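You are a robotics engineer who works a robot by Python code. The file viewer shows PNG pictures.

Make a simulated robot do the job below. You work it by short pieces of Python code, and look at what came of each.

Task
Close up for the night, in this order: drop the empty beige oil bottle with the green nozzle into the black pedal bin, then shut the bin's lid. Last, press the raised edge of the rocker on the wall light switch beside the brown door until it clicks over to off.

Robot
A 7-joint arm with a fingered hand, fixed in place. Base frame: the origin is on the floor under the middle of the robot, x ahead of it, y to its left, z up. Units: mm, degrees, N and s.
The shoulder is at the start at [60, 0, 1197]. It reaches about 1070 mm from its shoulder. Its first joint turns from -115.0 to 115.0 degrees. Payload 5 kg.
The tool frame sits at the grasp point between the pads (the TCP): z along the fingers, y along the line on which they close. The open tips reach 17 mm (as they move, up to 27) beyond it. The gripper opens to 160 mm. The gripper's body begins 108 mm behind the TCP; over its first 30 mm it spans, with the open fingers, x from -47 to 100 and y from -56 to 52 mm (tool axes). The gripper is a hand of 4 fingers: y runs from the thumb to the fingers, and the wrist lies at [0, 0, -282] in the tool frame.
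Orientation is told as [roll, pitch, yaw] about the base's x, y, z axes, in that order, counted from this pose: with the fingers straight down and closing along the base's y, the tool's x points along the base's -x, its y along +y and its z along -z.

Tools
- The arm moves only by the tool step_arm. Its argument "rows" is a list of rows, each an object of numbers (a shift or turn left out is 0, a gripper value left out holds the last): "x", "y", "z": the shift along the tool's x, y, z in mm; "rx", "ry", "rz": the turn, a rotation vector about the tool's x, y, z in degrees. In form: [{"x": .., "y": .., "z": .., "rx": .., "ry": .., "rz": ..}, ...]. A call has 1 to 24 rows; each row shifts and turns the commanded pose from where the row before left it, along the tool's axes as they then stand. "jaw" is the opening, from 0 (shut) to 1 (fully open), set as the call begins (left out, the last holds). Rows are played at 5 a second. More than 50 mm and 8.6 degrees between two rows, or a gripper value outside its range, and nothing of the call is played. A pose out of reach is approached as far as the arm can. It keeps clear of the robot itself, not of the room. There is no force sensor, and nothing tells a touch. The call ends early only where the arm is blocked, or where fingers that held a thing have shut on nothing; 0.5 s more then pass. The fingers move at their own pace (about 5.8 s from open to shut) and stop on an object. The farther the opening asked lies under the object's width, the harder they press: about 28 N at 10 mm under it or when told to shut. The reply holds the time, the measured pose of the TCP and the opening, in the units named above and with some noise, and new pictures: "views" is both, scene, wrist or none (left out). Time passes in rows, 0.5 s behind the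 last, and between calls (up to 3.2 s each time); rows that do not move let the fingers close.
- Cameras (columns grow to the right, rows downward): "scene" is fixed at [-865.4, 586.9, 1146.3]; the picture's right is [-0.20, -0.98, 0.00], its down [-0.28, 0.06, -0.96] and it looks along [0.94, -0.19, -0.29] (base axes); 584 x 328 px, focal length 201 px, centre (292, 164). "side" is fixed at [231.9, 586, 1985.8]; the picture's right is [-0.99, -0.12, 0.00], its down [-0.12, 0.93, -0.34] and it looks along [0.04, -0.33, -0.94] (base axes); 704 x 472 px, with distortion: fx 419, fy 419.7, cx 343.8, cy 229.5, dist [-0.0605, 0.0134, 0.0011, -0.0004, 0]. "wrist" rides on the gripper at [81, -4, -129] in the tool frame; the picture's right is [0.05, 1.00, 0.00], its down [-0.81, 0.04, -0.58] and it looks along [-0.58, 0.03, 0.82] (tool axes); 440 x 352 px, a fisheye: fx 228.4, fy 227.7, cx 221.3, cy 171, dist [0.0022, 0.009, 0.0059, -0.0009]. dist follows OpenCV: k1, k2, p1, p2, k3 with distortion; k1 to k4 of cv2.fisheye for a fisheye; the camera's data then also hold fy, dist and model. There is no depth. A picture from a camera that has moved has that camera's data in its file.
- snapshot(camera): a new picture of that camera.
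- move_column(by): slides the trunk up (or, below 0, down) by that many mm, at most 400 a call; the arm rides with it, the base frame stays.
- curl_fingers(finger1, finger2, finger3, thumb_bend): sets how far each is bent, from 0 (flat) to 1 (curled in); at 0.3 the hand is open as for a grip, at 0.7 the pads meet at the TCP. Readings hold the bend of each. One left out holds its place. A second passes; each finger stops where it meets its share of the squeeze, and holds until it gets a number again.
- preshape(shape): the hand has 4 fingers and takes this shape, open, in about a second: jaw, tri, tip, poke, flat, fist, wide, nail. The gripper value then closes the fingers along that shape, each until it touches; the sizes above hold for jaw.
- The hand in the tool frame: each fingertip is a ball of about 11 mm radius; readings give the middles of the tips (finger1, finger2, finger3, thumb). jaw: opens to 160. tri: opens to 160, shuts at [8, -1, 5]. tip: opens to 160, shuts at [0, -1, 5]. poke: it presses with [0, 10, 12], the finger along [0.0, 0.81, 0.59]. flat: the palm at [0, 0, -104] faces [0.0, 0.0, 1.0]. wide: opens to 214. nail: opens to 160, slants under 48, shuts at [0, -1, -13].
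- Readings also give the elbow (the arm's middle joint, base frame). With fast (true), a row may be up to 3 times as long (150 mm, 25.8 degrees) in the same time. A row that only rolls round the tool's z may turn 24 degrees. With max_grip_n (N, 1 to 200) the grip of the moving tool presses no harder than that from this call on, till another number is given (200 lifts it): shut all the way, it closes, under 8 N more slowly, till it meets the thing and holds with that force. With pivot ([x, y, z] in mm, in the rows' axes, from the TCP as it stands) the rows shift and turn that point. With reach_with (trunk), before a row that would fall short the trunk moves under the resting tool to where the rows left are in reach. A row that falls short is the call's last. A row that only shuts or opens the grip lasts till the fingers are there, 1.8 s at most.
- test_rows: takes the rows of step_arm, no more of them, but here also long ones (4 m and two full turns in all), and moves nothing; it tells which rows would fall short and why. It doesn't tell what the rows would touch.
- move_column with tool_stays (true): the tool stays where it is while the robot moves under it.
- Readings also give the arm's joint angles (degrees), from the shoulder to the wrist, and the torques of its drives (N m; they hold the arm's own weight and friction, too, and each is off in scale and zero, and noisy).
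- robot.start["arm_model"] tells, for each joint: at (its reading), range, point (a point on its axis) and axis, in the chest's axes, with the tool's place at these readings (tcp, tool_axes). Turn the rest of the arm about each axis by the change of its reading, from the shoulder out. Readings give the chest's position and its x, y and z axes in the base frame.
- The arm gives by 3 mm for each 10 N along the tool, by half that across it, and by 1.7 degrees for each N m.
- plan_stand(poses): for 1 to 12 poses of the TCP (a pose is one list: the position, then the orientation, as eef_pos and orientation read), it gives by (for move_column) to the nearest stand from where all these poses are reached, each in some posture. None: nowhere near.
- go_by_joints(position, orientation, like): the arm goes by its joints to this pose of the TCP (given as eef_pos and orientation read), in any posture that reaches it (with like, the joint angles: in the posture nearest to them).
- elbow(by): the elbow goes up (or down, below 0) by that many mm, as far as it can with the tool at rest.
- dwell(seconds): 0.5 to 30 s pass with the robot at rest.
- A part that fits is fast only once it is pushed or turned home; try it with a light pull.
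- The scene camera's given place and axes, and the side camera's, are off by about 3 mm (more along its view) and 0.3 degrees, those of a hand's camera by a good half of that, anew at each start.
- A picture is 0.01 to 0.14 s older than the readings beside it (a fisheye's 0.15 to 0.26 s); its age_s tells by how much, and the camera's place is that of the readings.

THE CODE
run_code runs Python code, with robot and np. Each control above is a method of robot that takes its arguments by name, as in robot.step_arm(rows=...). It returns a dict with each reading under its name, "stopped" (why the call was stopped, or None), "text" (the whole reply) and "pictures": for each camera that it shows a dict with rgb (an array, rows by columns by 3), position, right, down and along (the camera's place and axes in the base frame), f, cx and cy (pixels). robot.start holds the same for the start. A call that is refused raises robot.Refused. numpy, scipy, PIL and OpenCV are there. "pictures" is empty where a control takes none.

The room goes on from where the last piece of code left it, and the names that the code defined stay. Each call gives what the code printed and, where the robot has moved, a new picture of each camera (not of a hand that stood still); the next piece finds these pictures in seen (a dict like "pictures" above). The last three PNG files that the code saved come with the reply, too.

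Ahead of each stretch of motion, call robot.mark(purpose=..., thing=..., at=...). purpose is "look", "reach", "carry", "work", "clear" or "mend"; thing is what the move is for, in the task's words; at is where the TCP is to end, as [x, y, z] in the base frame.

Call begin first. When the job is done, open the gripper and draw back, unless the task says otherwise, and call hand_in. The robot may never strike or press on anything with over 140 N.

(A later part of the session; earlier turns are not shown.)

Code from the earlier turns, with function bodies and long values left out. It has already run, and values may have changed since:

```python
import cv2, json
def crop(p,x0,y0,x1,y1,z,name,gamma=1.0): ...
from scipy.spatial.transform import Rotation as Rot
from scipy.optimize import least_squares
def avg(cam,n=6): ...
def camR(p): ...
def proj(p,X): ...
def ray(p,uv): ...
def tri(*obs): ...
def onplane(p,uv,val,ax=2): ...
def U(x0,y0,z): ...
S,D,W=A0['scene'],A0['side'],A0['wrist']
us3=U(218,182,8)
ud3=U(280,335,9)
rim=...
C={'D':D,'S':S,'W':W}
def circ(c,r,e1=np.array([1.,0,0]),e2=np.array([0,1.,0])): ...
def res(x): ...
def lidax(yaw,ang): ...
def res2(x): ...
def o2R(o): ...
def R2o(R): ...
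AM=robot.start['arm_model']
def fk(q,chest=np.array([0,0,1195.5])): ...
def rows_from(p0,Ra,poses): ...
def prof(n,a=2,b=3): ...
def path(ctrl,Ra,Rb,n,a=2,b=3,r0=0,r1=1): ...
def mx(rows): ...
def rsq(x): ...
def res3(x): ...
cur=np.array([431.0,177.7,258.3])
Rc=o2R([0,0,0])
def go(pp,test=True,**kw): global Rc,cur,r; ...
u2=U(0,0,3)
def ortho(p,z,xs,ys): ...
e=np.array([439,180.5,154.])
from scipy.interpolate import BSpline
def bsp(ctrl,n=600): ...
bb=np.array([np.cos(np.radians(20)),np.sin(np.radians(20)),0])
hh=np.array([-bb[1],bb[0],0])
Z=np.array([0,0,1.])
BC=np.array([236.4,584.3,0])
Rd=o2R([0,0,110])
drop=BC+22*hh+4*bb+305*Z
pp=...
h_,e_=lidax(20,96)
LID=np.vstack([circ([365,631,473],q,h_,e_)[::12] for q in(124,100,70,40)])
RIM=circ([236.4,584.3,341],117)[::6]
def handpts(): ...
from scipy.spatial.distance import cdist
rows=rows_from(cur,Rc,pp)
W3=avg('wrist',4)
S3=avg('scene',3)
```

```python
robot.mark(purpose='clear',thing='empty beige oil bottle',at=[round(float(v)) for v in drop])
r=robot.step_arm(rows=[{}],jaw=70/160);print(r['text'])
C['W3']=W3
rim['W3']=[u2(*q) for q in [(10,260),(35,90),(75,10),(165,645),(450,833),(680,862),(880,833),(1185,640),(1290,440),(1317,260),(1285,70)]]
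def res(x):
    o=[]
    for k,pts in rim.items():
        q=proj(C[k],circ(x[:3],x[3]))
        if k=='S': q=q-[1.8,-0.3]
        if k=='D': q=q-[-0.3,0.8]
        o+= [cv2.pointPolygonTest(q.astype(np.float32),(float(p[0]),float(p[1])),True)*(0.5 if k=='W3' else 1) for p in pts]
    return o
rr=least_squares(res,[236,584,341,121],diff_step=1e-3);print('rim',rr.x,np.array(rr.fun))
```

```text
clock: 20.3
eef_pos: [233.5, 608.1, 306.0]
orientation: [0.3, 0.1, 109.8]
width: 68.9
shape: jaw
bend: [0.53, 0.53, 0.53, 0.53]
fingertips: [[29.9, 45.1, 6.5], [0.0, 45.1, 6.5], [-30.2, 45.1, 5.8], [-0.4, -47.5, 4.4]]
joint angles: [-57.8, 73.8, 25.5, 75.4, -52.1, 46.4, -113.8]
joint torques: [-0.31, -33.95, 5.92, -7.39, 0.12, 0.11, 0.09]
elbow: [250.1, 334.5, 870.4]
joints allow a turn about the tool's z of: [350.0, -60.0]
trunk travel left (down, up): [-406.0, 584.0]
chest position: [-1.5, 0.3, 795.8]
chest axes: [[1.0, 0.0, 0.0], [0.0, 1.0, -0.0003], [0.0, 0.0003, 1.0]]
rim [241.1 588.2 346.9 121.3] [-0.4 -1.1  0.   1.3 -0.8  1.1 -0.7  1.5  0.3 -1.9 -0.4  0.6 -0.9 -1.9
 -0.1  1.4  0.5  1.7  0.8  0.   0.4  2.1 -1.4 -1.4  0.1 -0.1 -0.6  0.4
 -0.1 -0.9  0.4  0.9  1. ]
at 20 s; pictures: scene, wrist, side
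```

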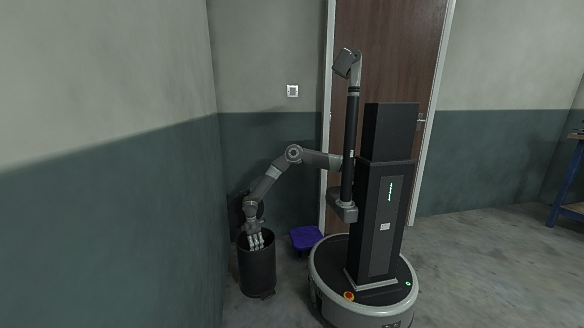

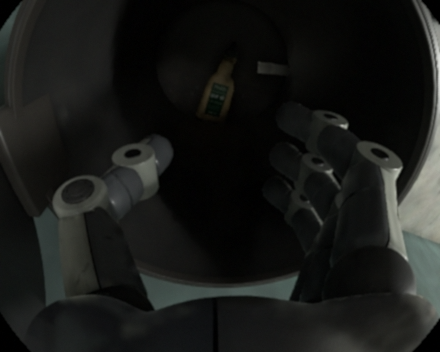

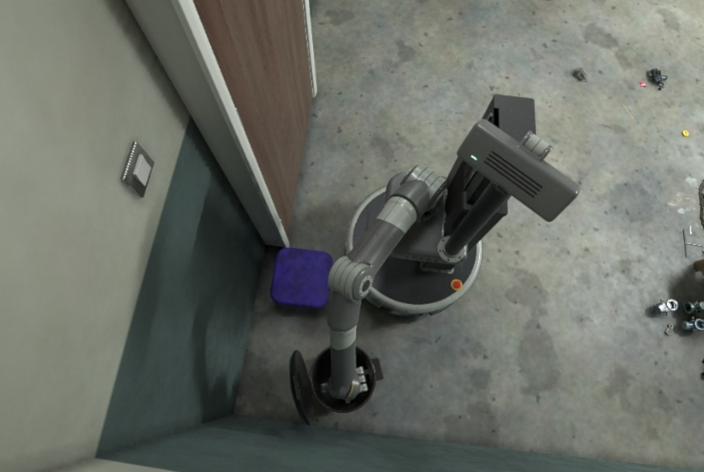

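```python
def Rphi(phi):
    a=np.radians(phi);z=bb*np.cos(a)-Z*np.sin(a);x=-hh;return np.c_[x,np.cross(z,x),z]
print(np.abs(Rphi(90)-Rd).max())
TAB=np.array([378,637,615.]);LID2=np.vstack([LID,[TAB+hh*s-Z*d for s in np.linspace(-40,40,9) for d in(0,10,20)]])
pre=TAB+Z*42-bb*6
pp=path([cur,cur+Z*150,cur+Z*320+bb*15,pre-bb*70+Z*14,pre],Rc,Rphi(84),15,a=2,b=3,r0=0.3)
def handpts2():
    P=[[x,y,z] for x in(-41,0,41) for y,z in((45,17),(56,6),(68,-25),(80,-60),(57,-110),(57,-170))]
    P+=[[x,-y,z] for x in(-12,12) for y,z in((47,16),(59,5),(70,-25),(82,-60))]+[[x,-57,z] for x in(-50,0,50) for z in(-110,-170)]+[[100,y,-129] for y in(-25,25)]
    P+=[[55*np.cos(a),55*np.sin(a),z] for a in np.linspace(0,6.28,8) for z in(-220,-282)]
    return np.array(P,float)
cl=[]
for p,R in pp:
    H=handpts2()@R.T+p;cl.append(cdist(H,LID2).min());print(p,round(cl[-1]),round(cdist(H,RIM).min()))
if min(cl)>20:
    robot.mark(purpose='reach',thing="bin's lid",at=[378,637,610])
    go(pp)
    W4=avg('wrist',4);crop(W4,0,0,440,352,3,'a.png',0.6)
    S4=avg('scene',4);crop(S4,205,110,345,310,5,'b.png',0.6)
```

```text
1.1102230246251565e-16
[232.6 606.3 316.8] 41 27
[232.8 606.4 340.4] 44 36
[233.3 606.5 375.7] 46 46
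[234.2 606.8 411. ] 49 68
[235.7 607.2 446.4] 51 98
[238.1 607.7 481.6] 53 131
[241.8 608.3 516.8] 54 165
[247.2 609.1 551.7] 53 199
[255.6 609.9 586. ] 56 233
[268.7 610.7 618.8] 53 265
[290.5 612.9 646.2] 44 292
[322.1 619.2 659.8] 34 302
[347.5 626.5 660.7] 38 300
[364.2 632.  658.6] 47 296
[372.4 634.9 657. ] 53 294
max (np.float64(35.35335549845305), np.float64(0.686))
clock: 23.8
eef_pos: [373.6, 633.5, 658.3]
orientation: [-6.0, -0.1, 109.8]
width: 69.4
shape: jaw
bend: [0.53, 0.52, 0.53, 0.53]
fingertips: [[29.9, 45.1, 6.5], [0.0, 45.1, 6.5], [-30.2, 45.1, 5.8], [0.3, -48.7, 4.0]]
joint angles: [-49.4, 48.8, 30.0, 64.8, -52.0, 81.5, -143.5]
joint torques: [-0.98, -33.32, 4.71, -11.32, -0.16, -0.04, 0.08]
elbow: [247.8, 248.1, 1026.4]
joints allow a turn about the tool's z of: [360.0, -30.0]
trunk travel left (down, up): [-406.0, 584.0]
chest position: [-1.5, 0.3, 795.8]
chest axes: [[1.0, 0.0, 0.0], [0.0, 1.0, -0.0004], [0.0, 0.0004, 1.0]]
stopped None
at 24 s; pictures: scene, wrist, side, a.png, b.png
```

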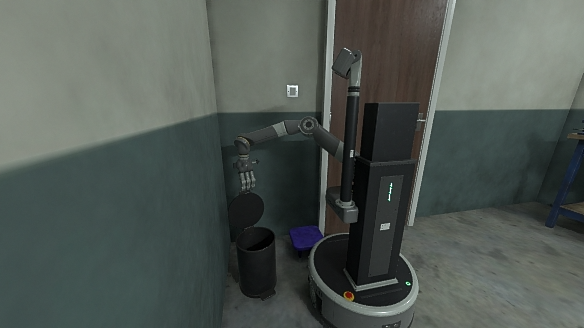

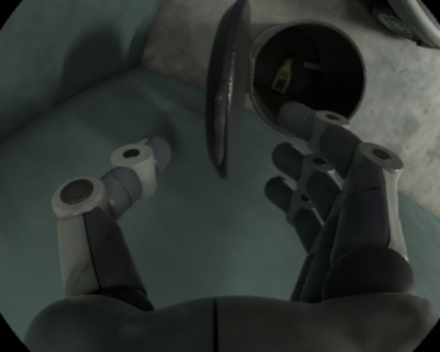

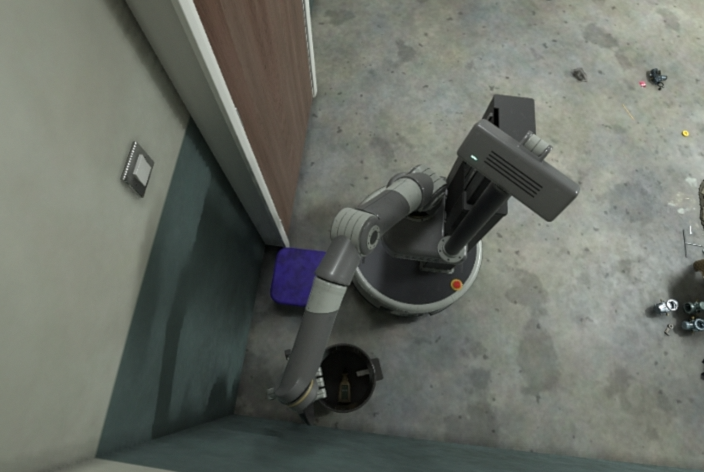

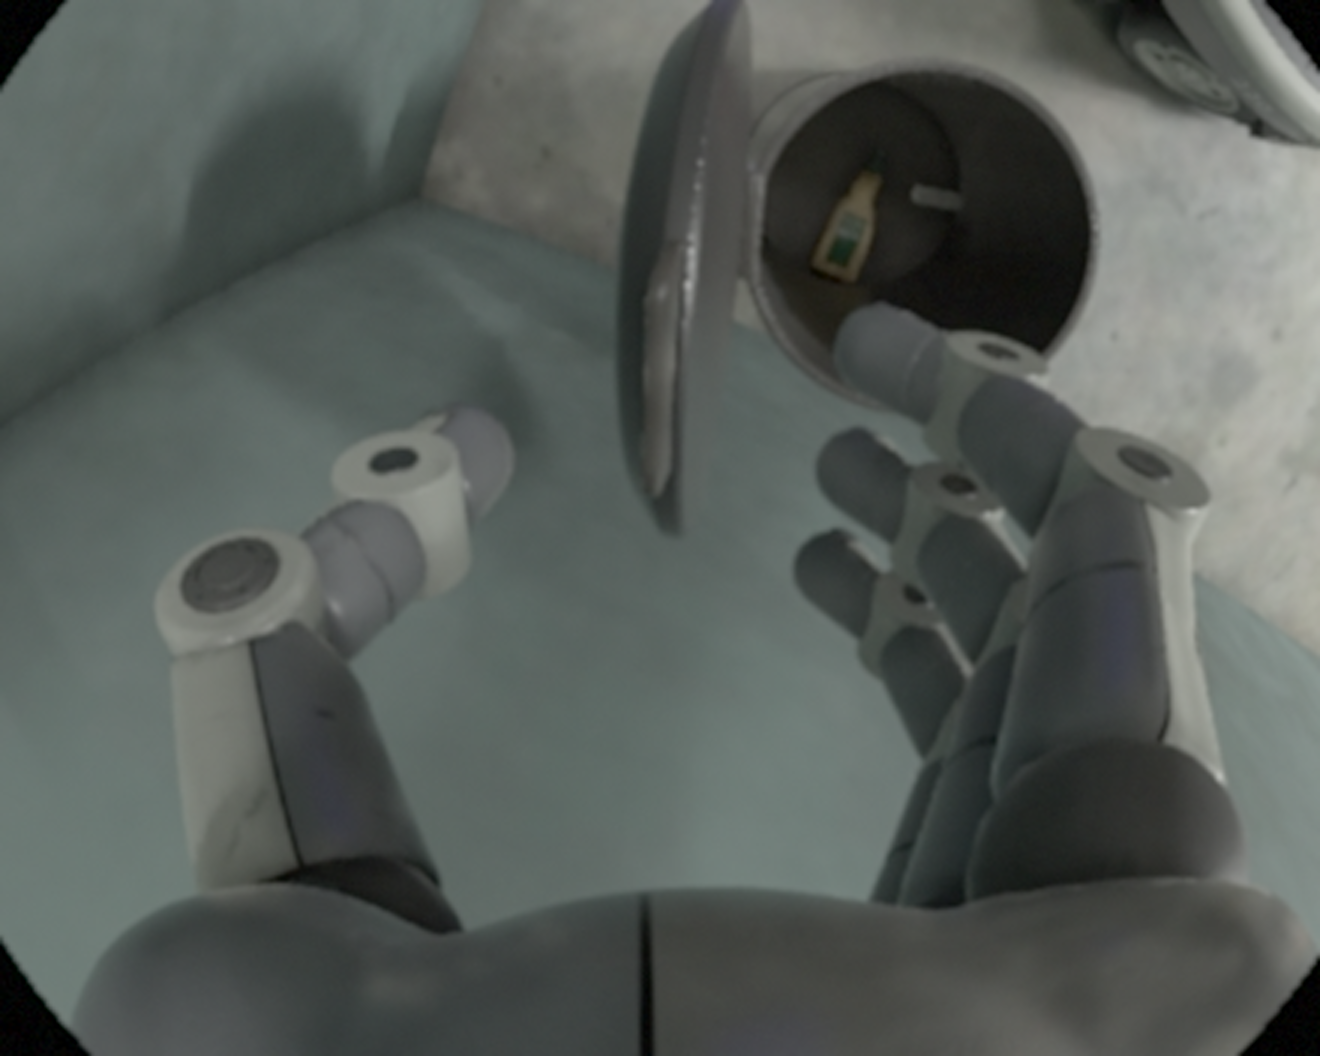

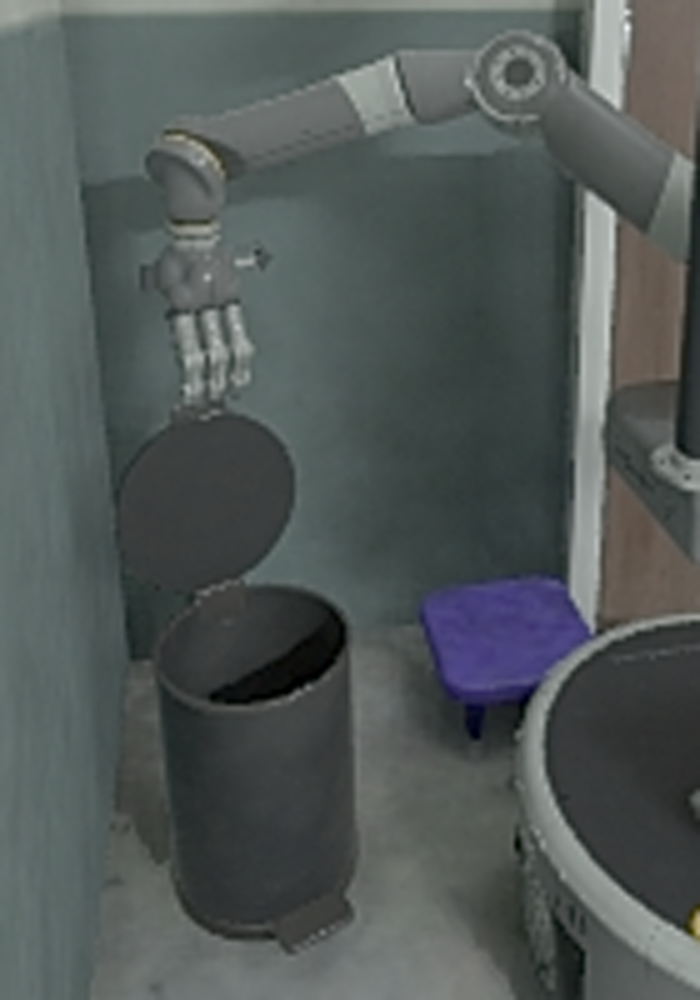

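```python
C['W4']=W4
print('tab -y',tri((W4,u2(657,288)),(S,us3(253,62)+[1.8,-.3]),(D,ud3(128,362)+[-.3,.8])))
print('tab +y',tri((W4,u2(655,495)),(S,us3(170,78)+[1.8,-.3]),(D,ud3(170,590)+[-.3,.8])))
for z in (605,610,615,620):
    a=onplane(W4,u2(657,288),z);b=onplane(W4,u2(655,495),z);print(z,a,b,(a+b)/2,np.linalg.norm(a-b),np.degrees(np.arctan2(a[0]-b[0],b[1]-a[1])))
rim['W4']=[u2(*q) for q in [(920,60),(1020,85),(1080,160),(1100,240),(1080,320),(790,115),(752,200),(765,320),(850,403)]]
def res(x):
    o=[]
    for k,pts in rim.items():
        q=proj(C[k],circ(x[:3],x[3]))
        if k=='S': q=q-x[4:6]
        if k=='D': q=q-x[6:8]
        if k=='W': q=q-x[8:10]
        o+= [cv2.pointPolygonTest(q.astype(np.float32),(float(p[0]),float(p[1])),True)*(0.5 if k=='W3' else 1) for p in pts]
    return np.r_[o,x[4:]-[1.8,-.3,-.3,.8,0,0]]
rr=least_squares(res,[238,586,344,121,1.8,-1,-1,1,1,1],diff_step=2e-3);print('rim',rr.x,np.array(rr.fun))
print('hinge blk',onplane(W3,u2(90,645),356),onplane(W3,u2(0,410),356),onplane(W3,u2(122,648),356))
crop(W4,190,0,280,190,6,'a.png',0.55)
crop(W3,0,60,110,260,5,'b.png',0.5)
```

```text
tab -y (array([391.7, 607.5, 621.4]), array([ 0.7, -0.7, -0.3, -2. , -1.9,  3. ]))
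tab +y (array([367. , 671.6, 611.5]), array([ 0.5, -0.1, -0. , -0.3, -1.6,  0.5]))
605 [391.9 613.3 605. ] [366.5 676.2 605. ] [379.2 644.8 605. ] 67.83744201035478 21.973564520032458
610 [391.9 611.7 610. ] [367.2 672.9 610. ] [379.6 642.3 610. ] 65.96140655652867 21.97356452003244
615 [391.9 610.2 615. ] [368.  669.6 615. ] [380.  639.9 615. ] 64.08537110270247 21.973564520032415
620 [392.  608.6 620. ] [368.7 666.3 620. ] [380.3 637.5 620. ] 62.20933564887626 21.973564520032433
rim [241.9 588.3 346.6 121.9   1.4  -1.3  -1.5   1.    0.7   0.7] [-0.1  0.1  0.1  0.4  0.2  0.7  0.1  0.8  0.3 -0.8 -0.  -0.3  0.1 -1.1
 -0.7  0.5  1.3  1.3  0.3  0.7  0.4  1.3 -0.8 -0.6  0.9  0.2 -0.5  0.3
 -0.3 -1.1  0.2  0.7  0.9 -0.4 -1.4  0.4 -0.4 -0.6 -1.5  0.8  0.2 -0.8
 -0.4 -1.  -1.2  0.2  0.7  0.7]
hinge blk [349.6 666.1 356. ] [361.1 607.2 356. ] [339.3 661.3 356. ]
at 24 s; pictures: a.png, b.png
```

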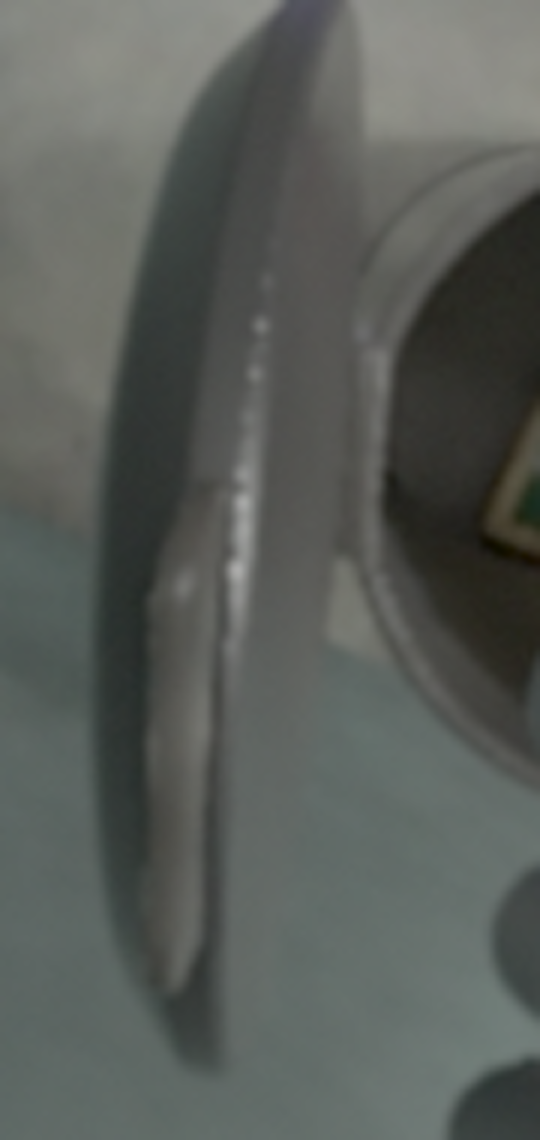

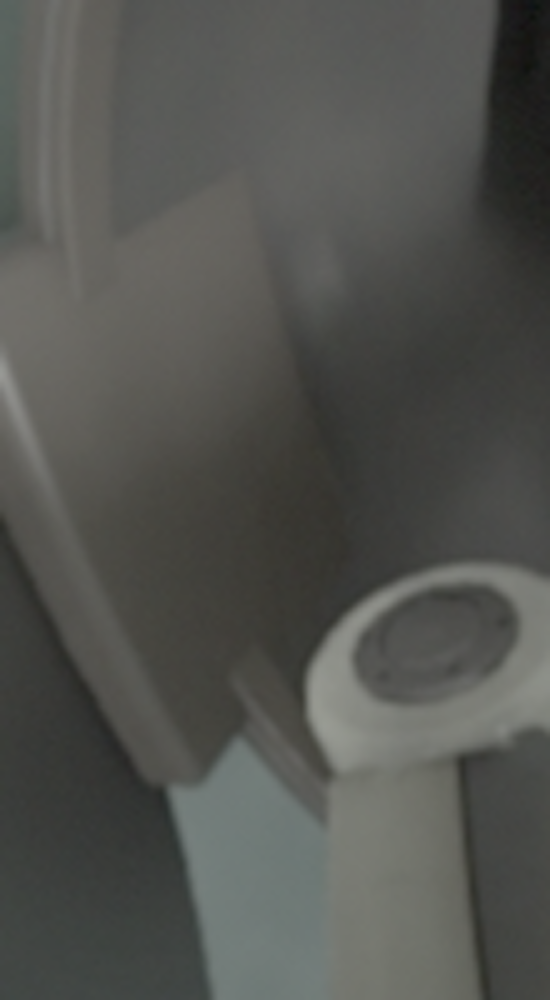

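```python
bb=np.array([np.cos(np.radians(20.5)),np.sin(np.radians(20.5)),0]);hh=np.array([-bb[1],bb[0],0])
HG=np.array([356,631,349.])
def cage(th,rho,off,phi):
    a=np.radians(th);e=-bb*np.cos(a)+Z*np.sin(a);n=bb*np.sin(a)+Z*np.cos(a);R=Rphi(phi)
    return HG+e*rho+n*off-R@np.array([0,31,6.]),R
def cg(th): return cage(th,np.interp(th,[0,7,20,50,95.5],[264,263,254,246,240]),np.interp(th,[0,70,95.5],[-15,-15,-29]),np.interp(th,[0,95.5],[40,84]))
g0=cg(95.5);print(g0[0])
ths=95.5-(95.5-18)*prof(19,3,2)
ppA=path([cur,g0[0]+Z*25,g0[0]],Rc,g0[1],5,a=1,b=1)+[cg(t) for t in ths]
ppB=[cg(t) for t in(14,9,5,2,0)]
print(np.array([p for p,_ in ppA+ppB]))
print(mx(rows_from(cur,Rc,ppA)))
print(robot.test_rows(rows=rows_from(cur,Rc,ppA[4::2]+ppB))['text'])
# predicted joints
def track(q,poses,chest=np.array([0,0,796.])):
    q=np.array(q,float);out=[];lo,hi=np.array(AM['range']).T
    for p,R in poses:
        q0=q.copy()
        def f(x):
            P,RR,_=fk(x,chest);return np.r_[P-p,5*Rot.from_matrix(R.T@RR).as_rotvec(degrees=True),0.05*(x-q0)]
        q=least_squares(f,np.clip(q0,lo+.01,hi-.01),bounds=(lo,hi)).x;out.append(q)
    return out
for q in track(r['joint angles'],ppA[4::3]+ppB[-1:]): print(q,fk(q,np.array([0,0,796.]))[2][3])
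```

```text
[378.8 639.5 599.9]
[[373.7 635.9 650. ]
 [376.  637.5 635.8]
 [377.7 638.8 621.5]
 [378.7 639.4 607.1]
 [378.8 639.5 599.9]
 [374.7 638.  600.1]
 [366.5 634.9 600.3]
 [354.1 630.3 600.1]
 [337.7 624.2 598.7]
 [321.5 618.1 596.1]
 [305.4 612.1 592.3]
 [289.5 606.1 587.3]
 [271.9 599.6 580. ]
 [254.9 593.2 571.3]
 [238.7 587.1 561.1]
 [223.2 581.4 549.5]
 [208.4 575.8 537. ]
 [194.5 570.6 523.3]
 [181.7 565.8 508.4]
 [170.  561.5 492.3]
 [159.6 557.6 475.2]
 [150.5 554.2 457.3]
 [145.1 552.1 444.9]
 [142.1 551.  438.8]
 [135.2 548.4 422.6]
 [128.  545.7 401.5]
 [124.5 544.4 384. ]
 [123.4 544.  370.6]
 [123.1 543.9 361.6]]
(np.float64(20.4202588132472), np.float64(2.164))
every row is in reach
fingertips at the last pose, as now bent (base frame): [[112.0, 508.0, 323.0], [102.0, 536.0, 323.0], [91.0, 564.0, 323.0], [156.0, 556.0, 396.0]]
[ -49.5   53.3   29.5   65.5  -52.3   75.6 -140.8] [260.2 263.8 999.6]
[ -50.2   48.9   29.4   74.3  -53.1   69.2 -132.7] [ 246.1  253.4 1024.7]
[ -54.3   42.2   27.7   88.3  -57.3   59.2 -115.9] [ 211.9  242.7 1059. ]
[-62.   38.6  24.1  99.3 -65.6  52.5 -96.6] [ 172.4  245.4 1075.8]
[-71.8  39.2  19.7 106.7 -77.8  50.4 -75.6] [ 132.5  263.4 1072.6]
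[-81.7  43.9  15.8 110.  -90.6  53.1 -56.8] [  92.2  293.9 1048.4]
[-89.6  51.2  12.5 109.5 -99.6  57.9 -44.4] [  53.9  325.4 1008.5]
[ -99.7   66.1    7.7  102.4 -107.3   66.1  -33.1] [ -7.7 363.2 916.8]
at 24 s; pictures: scene, wrist, side
```

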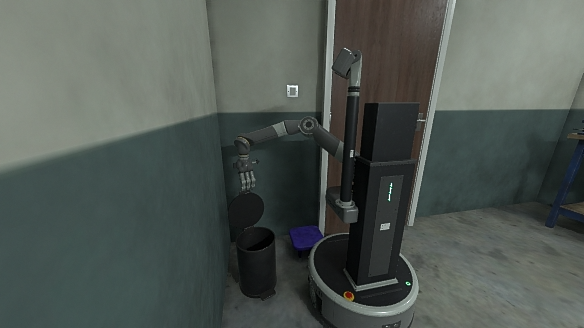

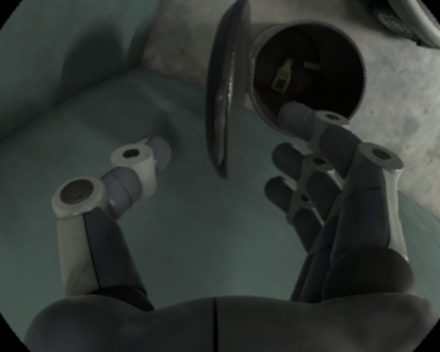

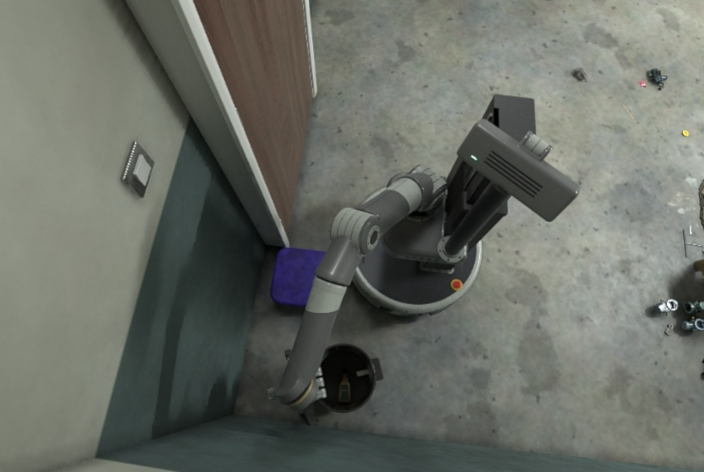

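```python
def cage(th,rho,off,phi):
    a=np.radians(th);e=-bb*np.cos(a)+Z*np.sin(a);n=bb*np.sin(a)+Z*np.cos(a);R=Rphi(phi)
    return HG+e*rho+n*off-R@np.array([0,32,6.]),R
def cg(th): return cage(th,np.interp(th,[0,7,20,50,95.5],[264,263,253,245,240]),np.interp(th,[0,70,95.5],[-15,-15,-30]),np.interp(th,[0,95.5],[45,84]))
g0=cg(95.5)
ppA=path([cur,g0[0]+Z*25,g0[0]],Rc,g0[1],5,a=1,b=1)+[cg(t) for t in ths]
robot.mark(purpose='work',thing="bin's lid",at=[round(float(v)) for v in cg(0)[0]])
go(ppA,jaw=43/160)
W5=avg('wrist',4);crop(W5,0,0,440,352,3,'a.png',0.6)
S5=avg('scene',4);crop(S5,205,110,385,310,5,'b.png',0.6)
D5=avg('side',3);crop(D5,270,150,560,450,3.5,'c.png',0.6)
```

```text
max (np.float64(20.28603374245444), np.float64(1.918))
clock: 28.9
eef_pos: [146.9, 553.1, 436.4]
orientation: [-37.6, 0.0, 110.4]
width: 42.5
shape: jaw
bend: [0.59, 0.59, 0.59, 0.59]
fingertips: [[30.5, 32.2, 7.2], [0.0, 32.0, 7.2], [-30.1, 32.3, 7.0], [0.0, -34.1, 3.4]]
joint angles: [-91.6, 50.5, 8.1, 109.1, -93.2, 50.5, -45.5]
joint torques: [-0.09, -29.3, -0.26, -6.13, -0.6, 0.92, 0.07]
elbow: [43.3, 321.1, 1012.7]
joints allow a turn about the tool's z of: [220.0, -120.0]
trunk travel left (down, up): [-406.0, 584.0]
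chest position: [0.5, -0.2, 797.6]
chest axes: [[1.0, 0.0, 0.0001], [0.0, 1.0, -0.0005], [-0.0001, 0.0005, 1.0]]
stopped None
at 29 s; pictures: scene, wrist, side, a.png, b.png, c.png
```

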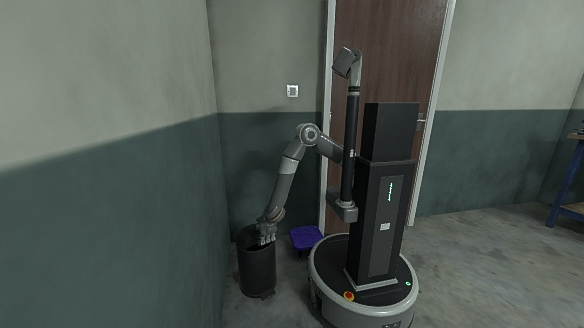

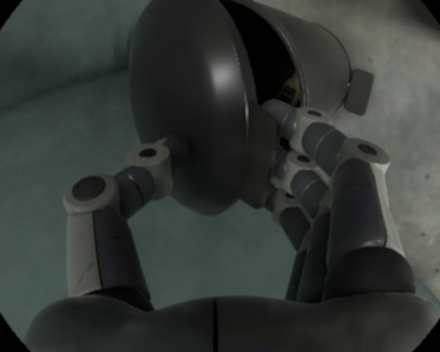

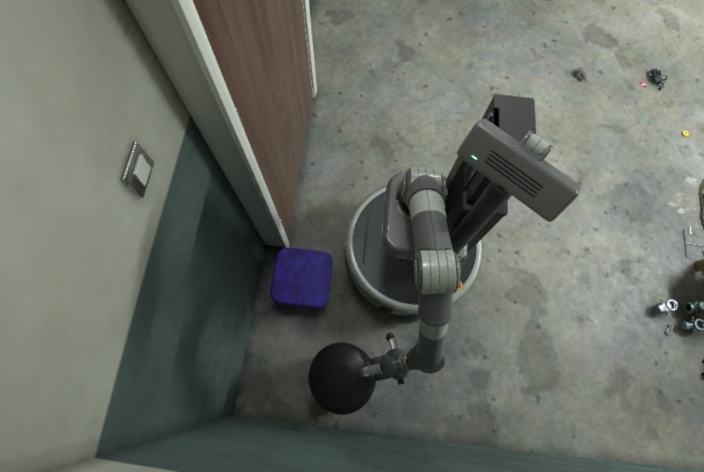

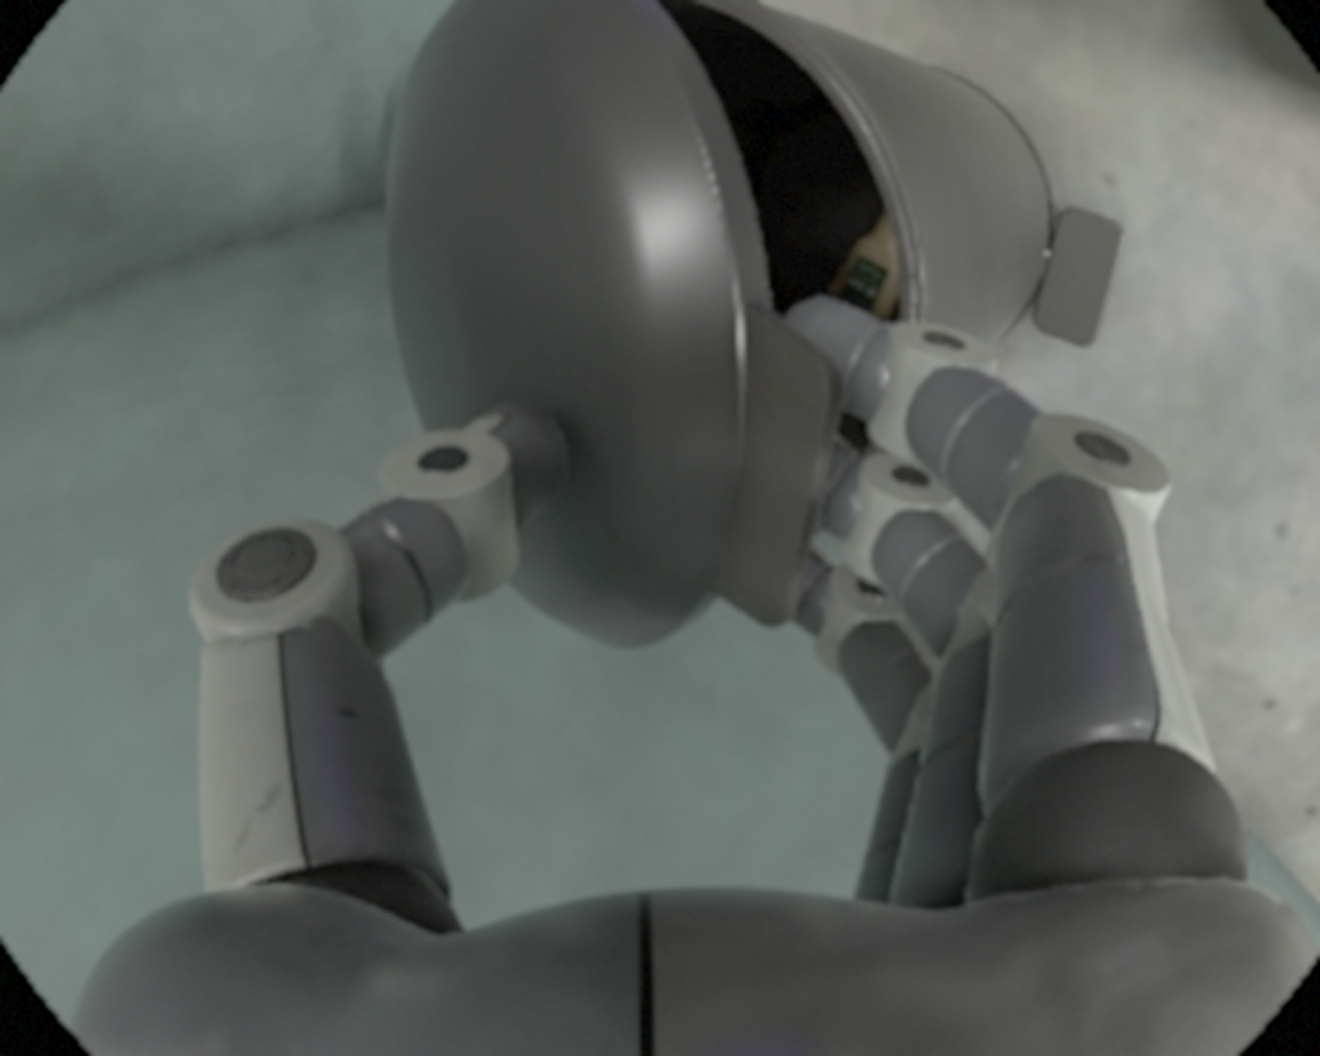

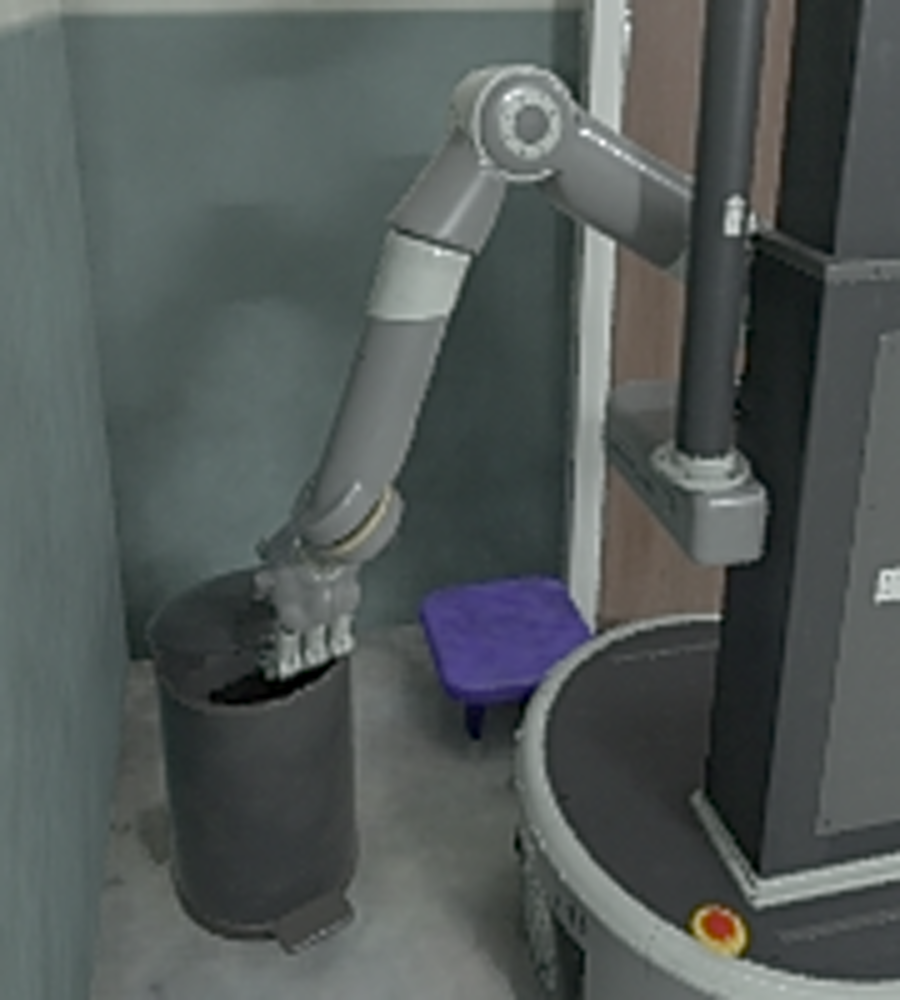

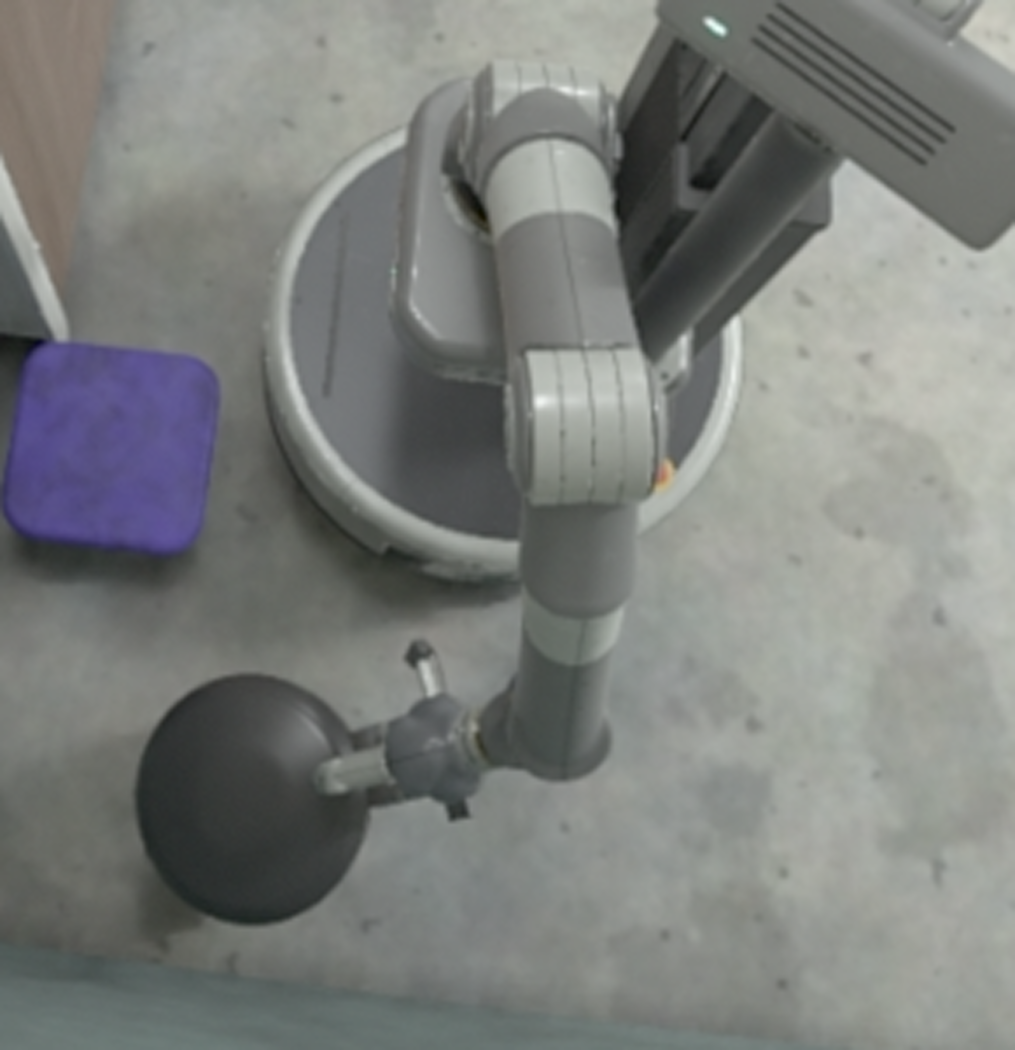

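```python
go([cg(t) for t in(15.5,11.5,7.5,4,1.5,0)])
W6=avg('wrist',4);crop(W6,0,0,440,352,3,'a.png',0.6)
S6=avg('scene',4);crop(S6,220,190,310,310,8,'b.png',0.6)
```

```text
max (np.float64(18.00158181938465), np.float64(1.634))
clock: 30.6
eef_pos: [125.3, 545.2, 364.3]
orientation: [-45.5, 0.1, 110.0]
width: 44.1
shape: jaw
bend: [0.59, 0.59, 0.59, 0.58]
fingertips: [[30.5, 32.2, 7.2], [-0.2, 31.8, 5.6], [-30.1, 32.3, 7.0], [0.0, -36.2, 4.4]]
joint angles: [-98.1, 63.6, 7.3, 103.4, -103.5, 60.0, -34.3]
joint torques: [-0.49, -26.96, 0.58, -4.8, -0.58, 0.15, 0.02]
elbow: [2.2, 357.9, 934.2]
joints allow a turn about the tool's z of: [240.0, -110.0]
trunk travel left (down, up): [-406.0, 584.0]
chest position: [-1.0, 0.9, 794.3]
chest axes: [[1.0, 0.0001, 0.0002], [-0.0001, 1.0, 0.0001], [-0.0002, -0.0001, 1.0]]
stopped None
at 31 s; pictures: scene, wrist, side, a.png, b.png
```

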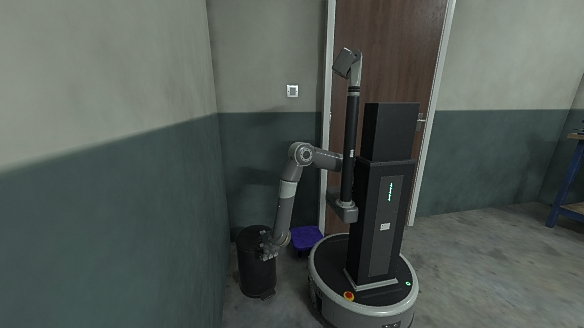

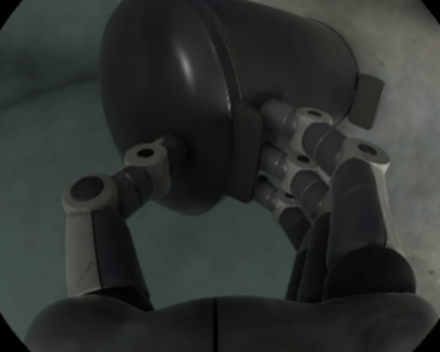

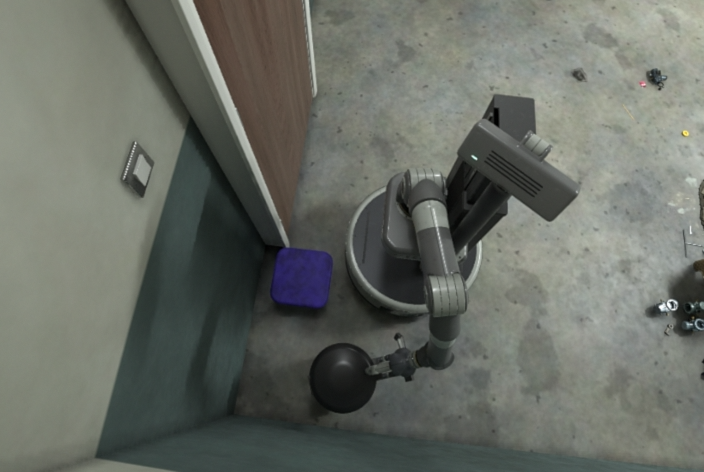

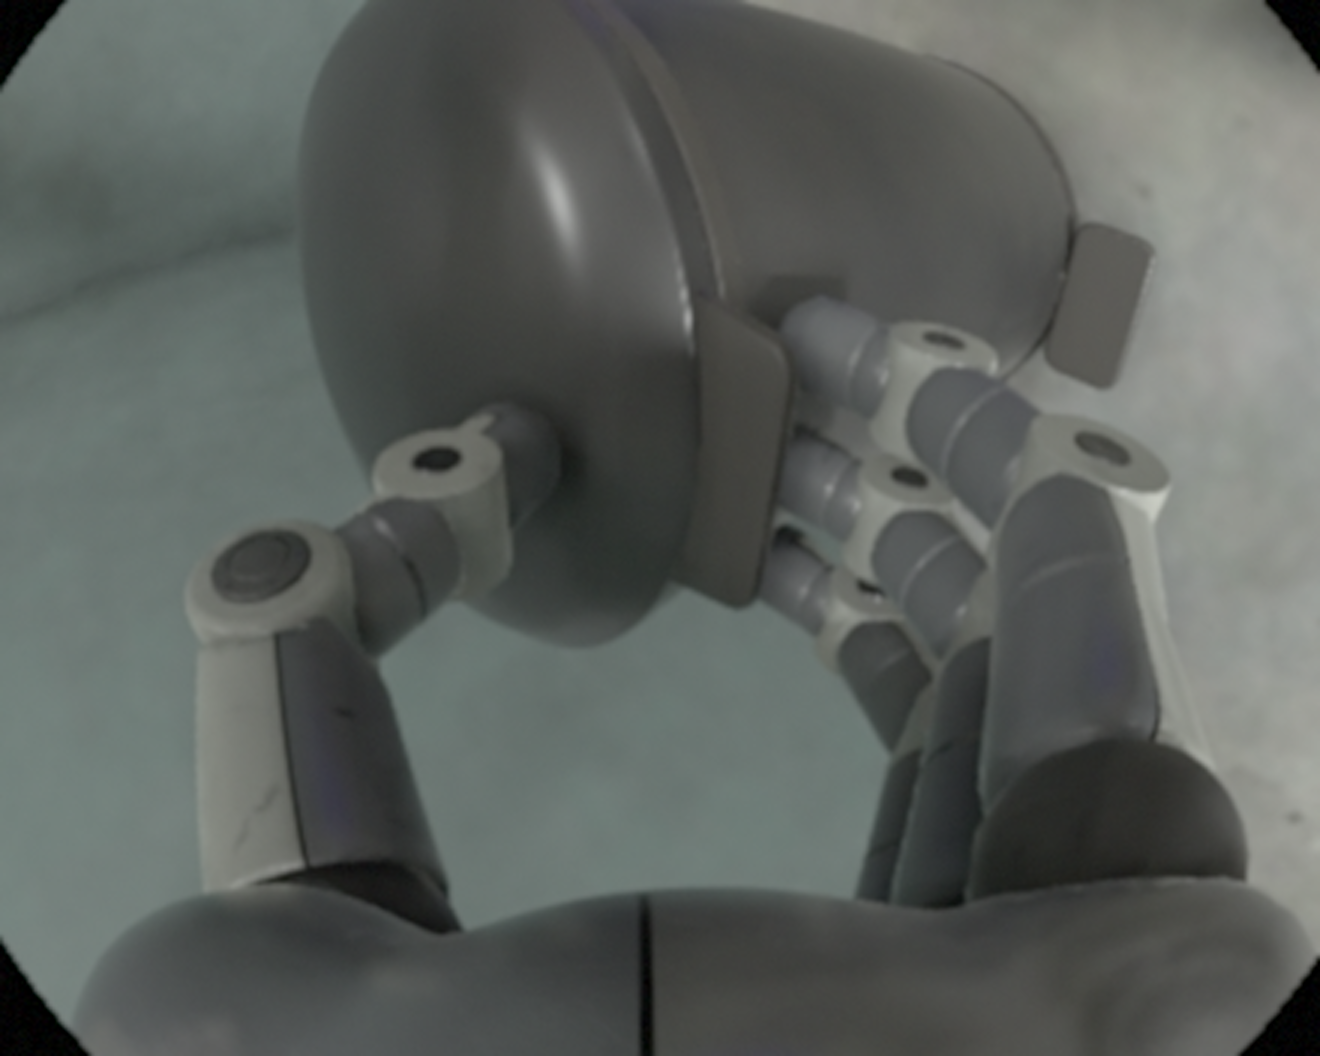

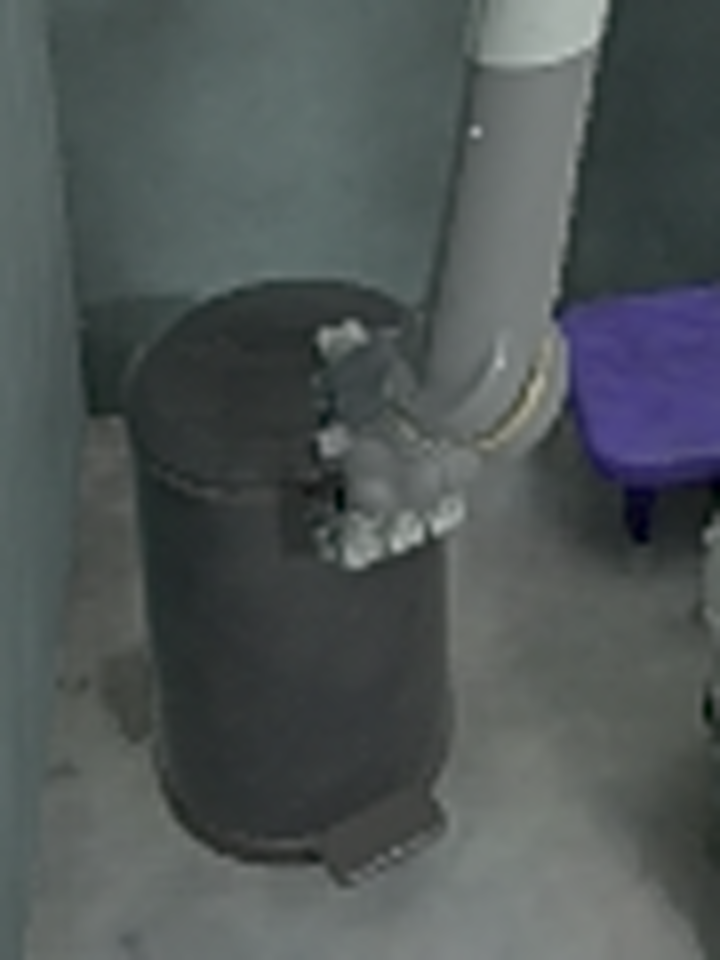

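```python
ppC=[cage(0,271,-15,45.5),cage(0,283,-14,48),cage(0,294,-5,50.5),cage(0,297,20,51),cage(0,292,55,50),cage(0,283,85,48),cage(0,277,101,47)]
robot.mark(purpose='clear',thing="bin's lid",at=[round(float(v)) for v in ppC[-1][0]])
go(ppC,jaw=54/160)
W7=avg('wrist',4);crop(W7,0,0,440,352,3,'a.png',0.6)
S7=avg('scene',4);crop(S7,220,190,310,310,8,'b.png',0.6)
D7=avg('side',3)
for q in [(480,120),(458,155),(578,185),(550,220)]: print(q,onplane(D7,q,1350))
print(onplane(D7,(494,96),1100),onplane(D7,(534,99),1100),onplane(S7,(345,48),160,1),onplane(S7,(345,80),160,1),onplane(S7,(366,104),80,1))
```

```text
max (np.float64(35.65732077708588), np.float64(2.5))
clock: 32.5
eef_pos: [115.1, 541.6, 476.0]
orientation: [-43.0, -0.1, 110.3]
width: 53.6
shape: jaw
bend: [0.56, 0.56, 0.57, 0.57]
fingertips: [[30.1, 38.0, 7.1], [0.8, 37.5, 6.9], [-30.2, 37.1, 5.8], [-0.1, -39.7, 4.3]]
joint angles: [-95.2, 47.4, 11.2, 111.6, -95.6, 60.8, -45.3]
joint torques: [-0.91, -27.67, 1.12, -6.68, -0.4, 0.99, 0.03]
elbow: [22.3, 309.1, 1033.2]
joints allow a turn about the tool's z of: [220.0, -120.0]
trunk travel left (down, up): [-406.0, 584.0]
chest position: [-0.9, 1.2, 794.3]
chest axes: [[1.0, 0.0, 0.0001], [0.0, 1.0, -0.0004], [-0.0001, 0.0004, 1.0]]
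stopped None
(480, 120) [  42.2  123.8 1350. ]
(458, 155) [  80.1  201.  1350. ]
(578, 185) [-127.7  231.7 1350. ]
(550, 220) [ -75.7  302.7 1350. ]
[ -68.4 -136.5 1100. ] [-172.4 -141.9 1100. ] [  59.2  160.  1381.6] [  36.9  160.  1249. ] [ -21.7   80.  1146.1]
at 32 s; pictures: scene, wrist, side, a.png, b.png
```

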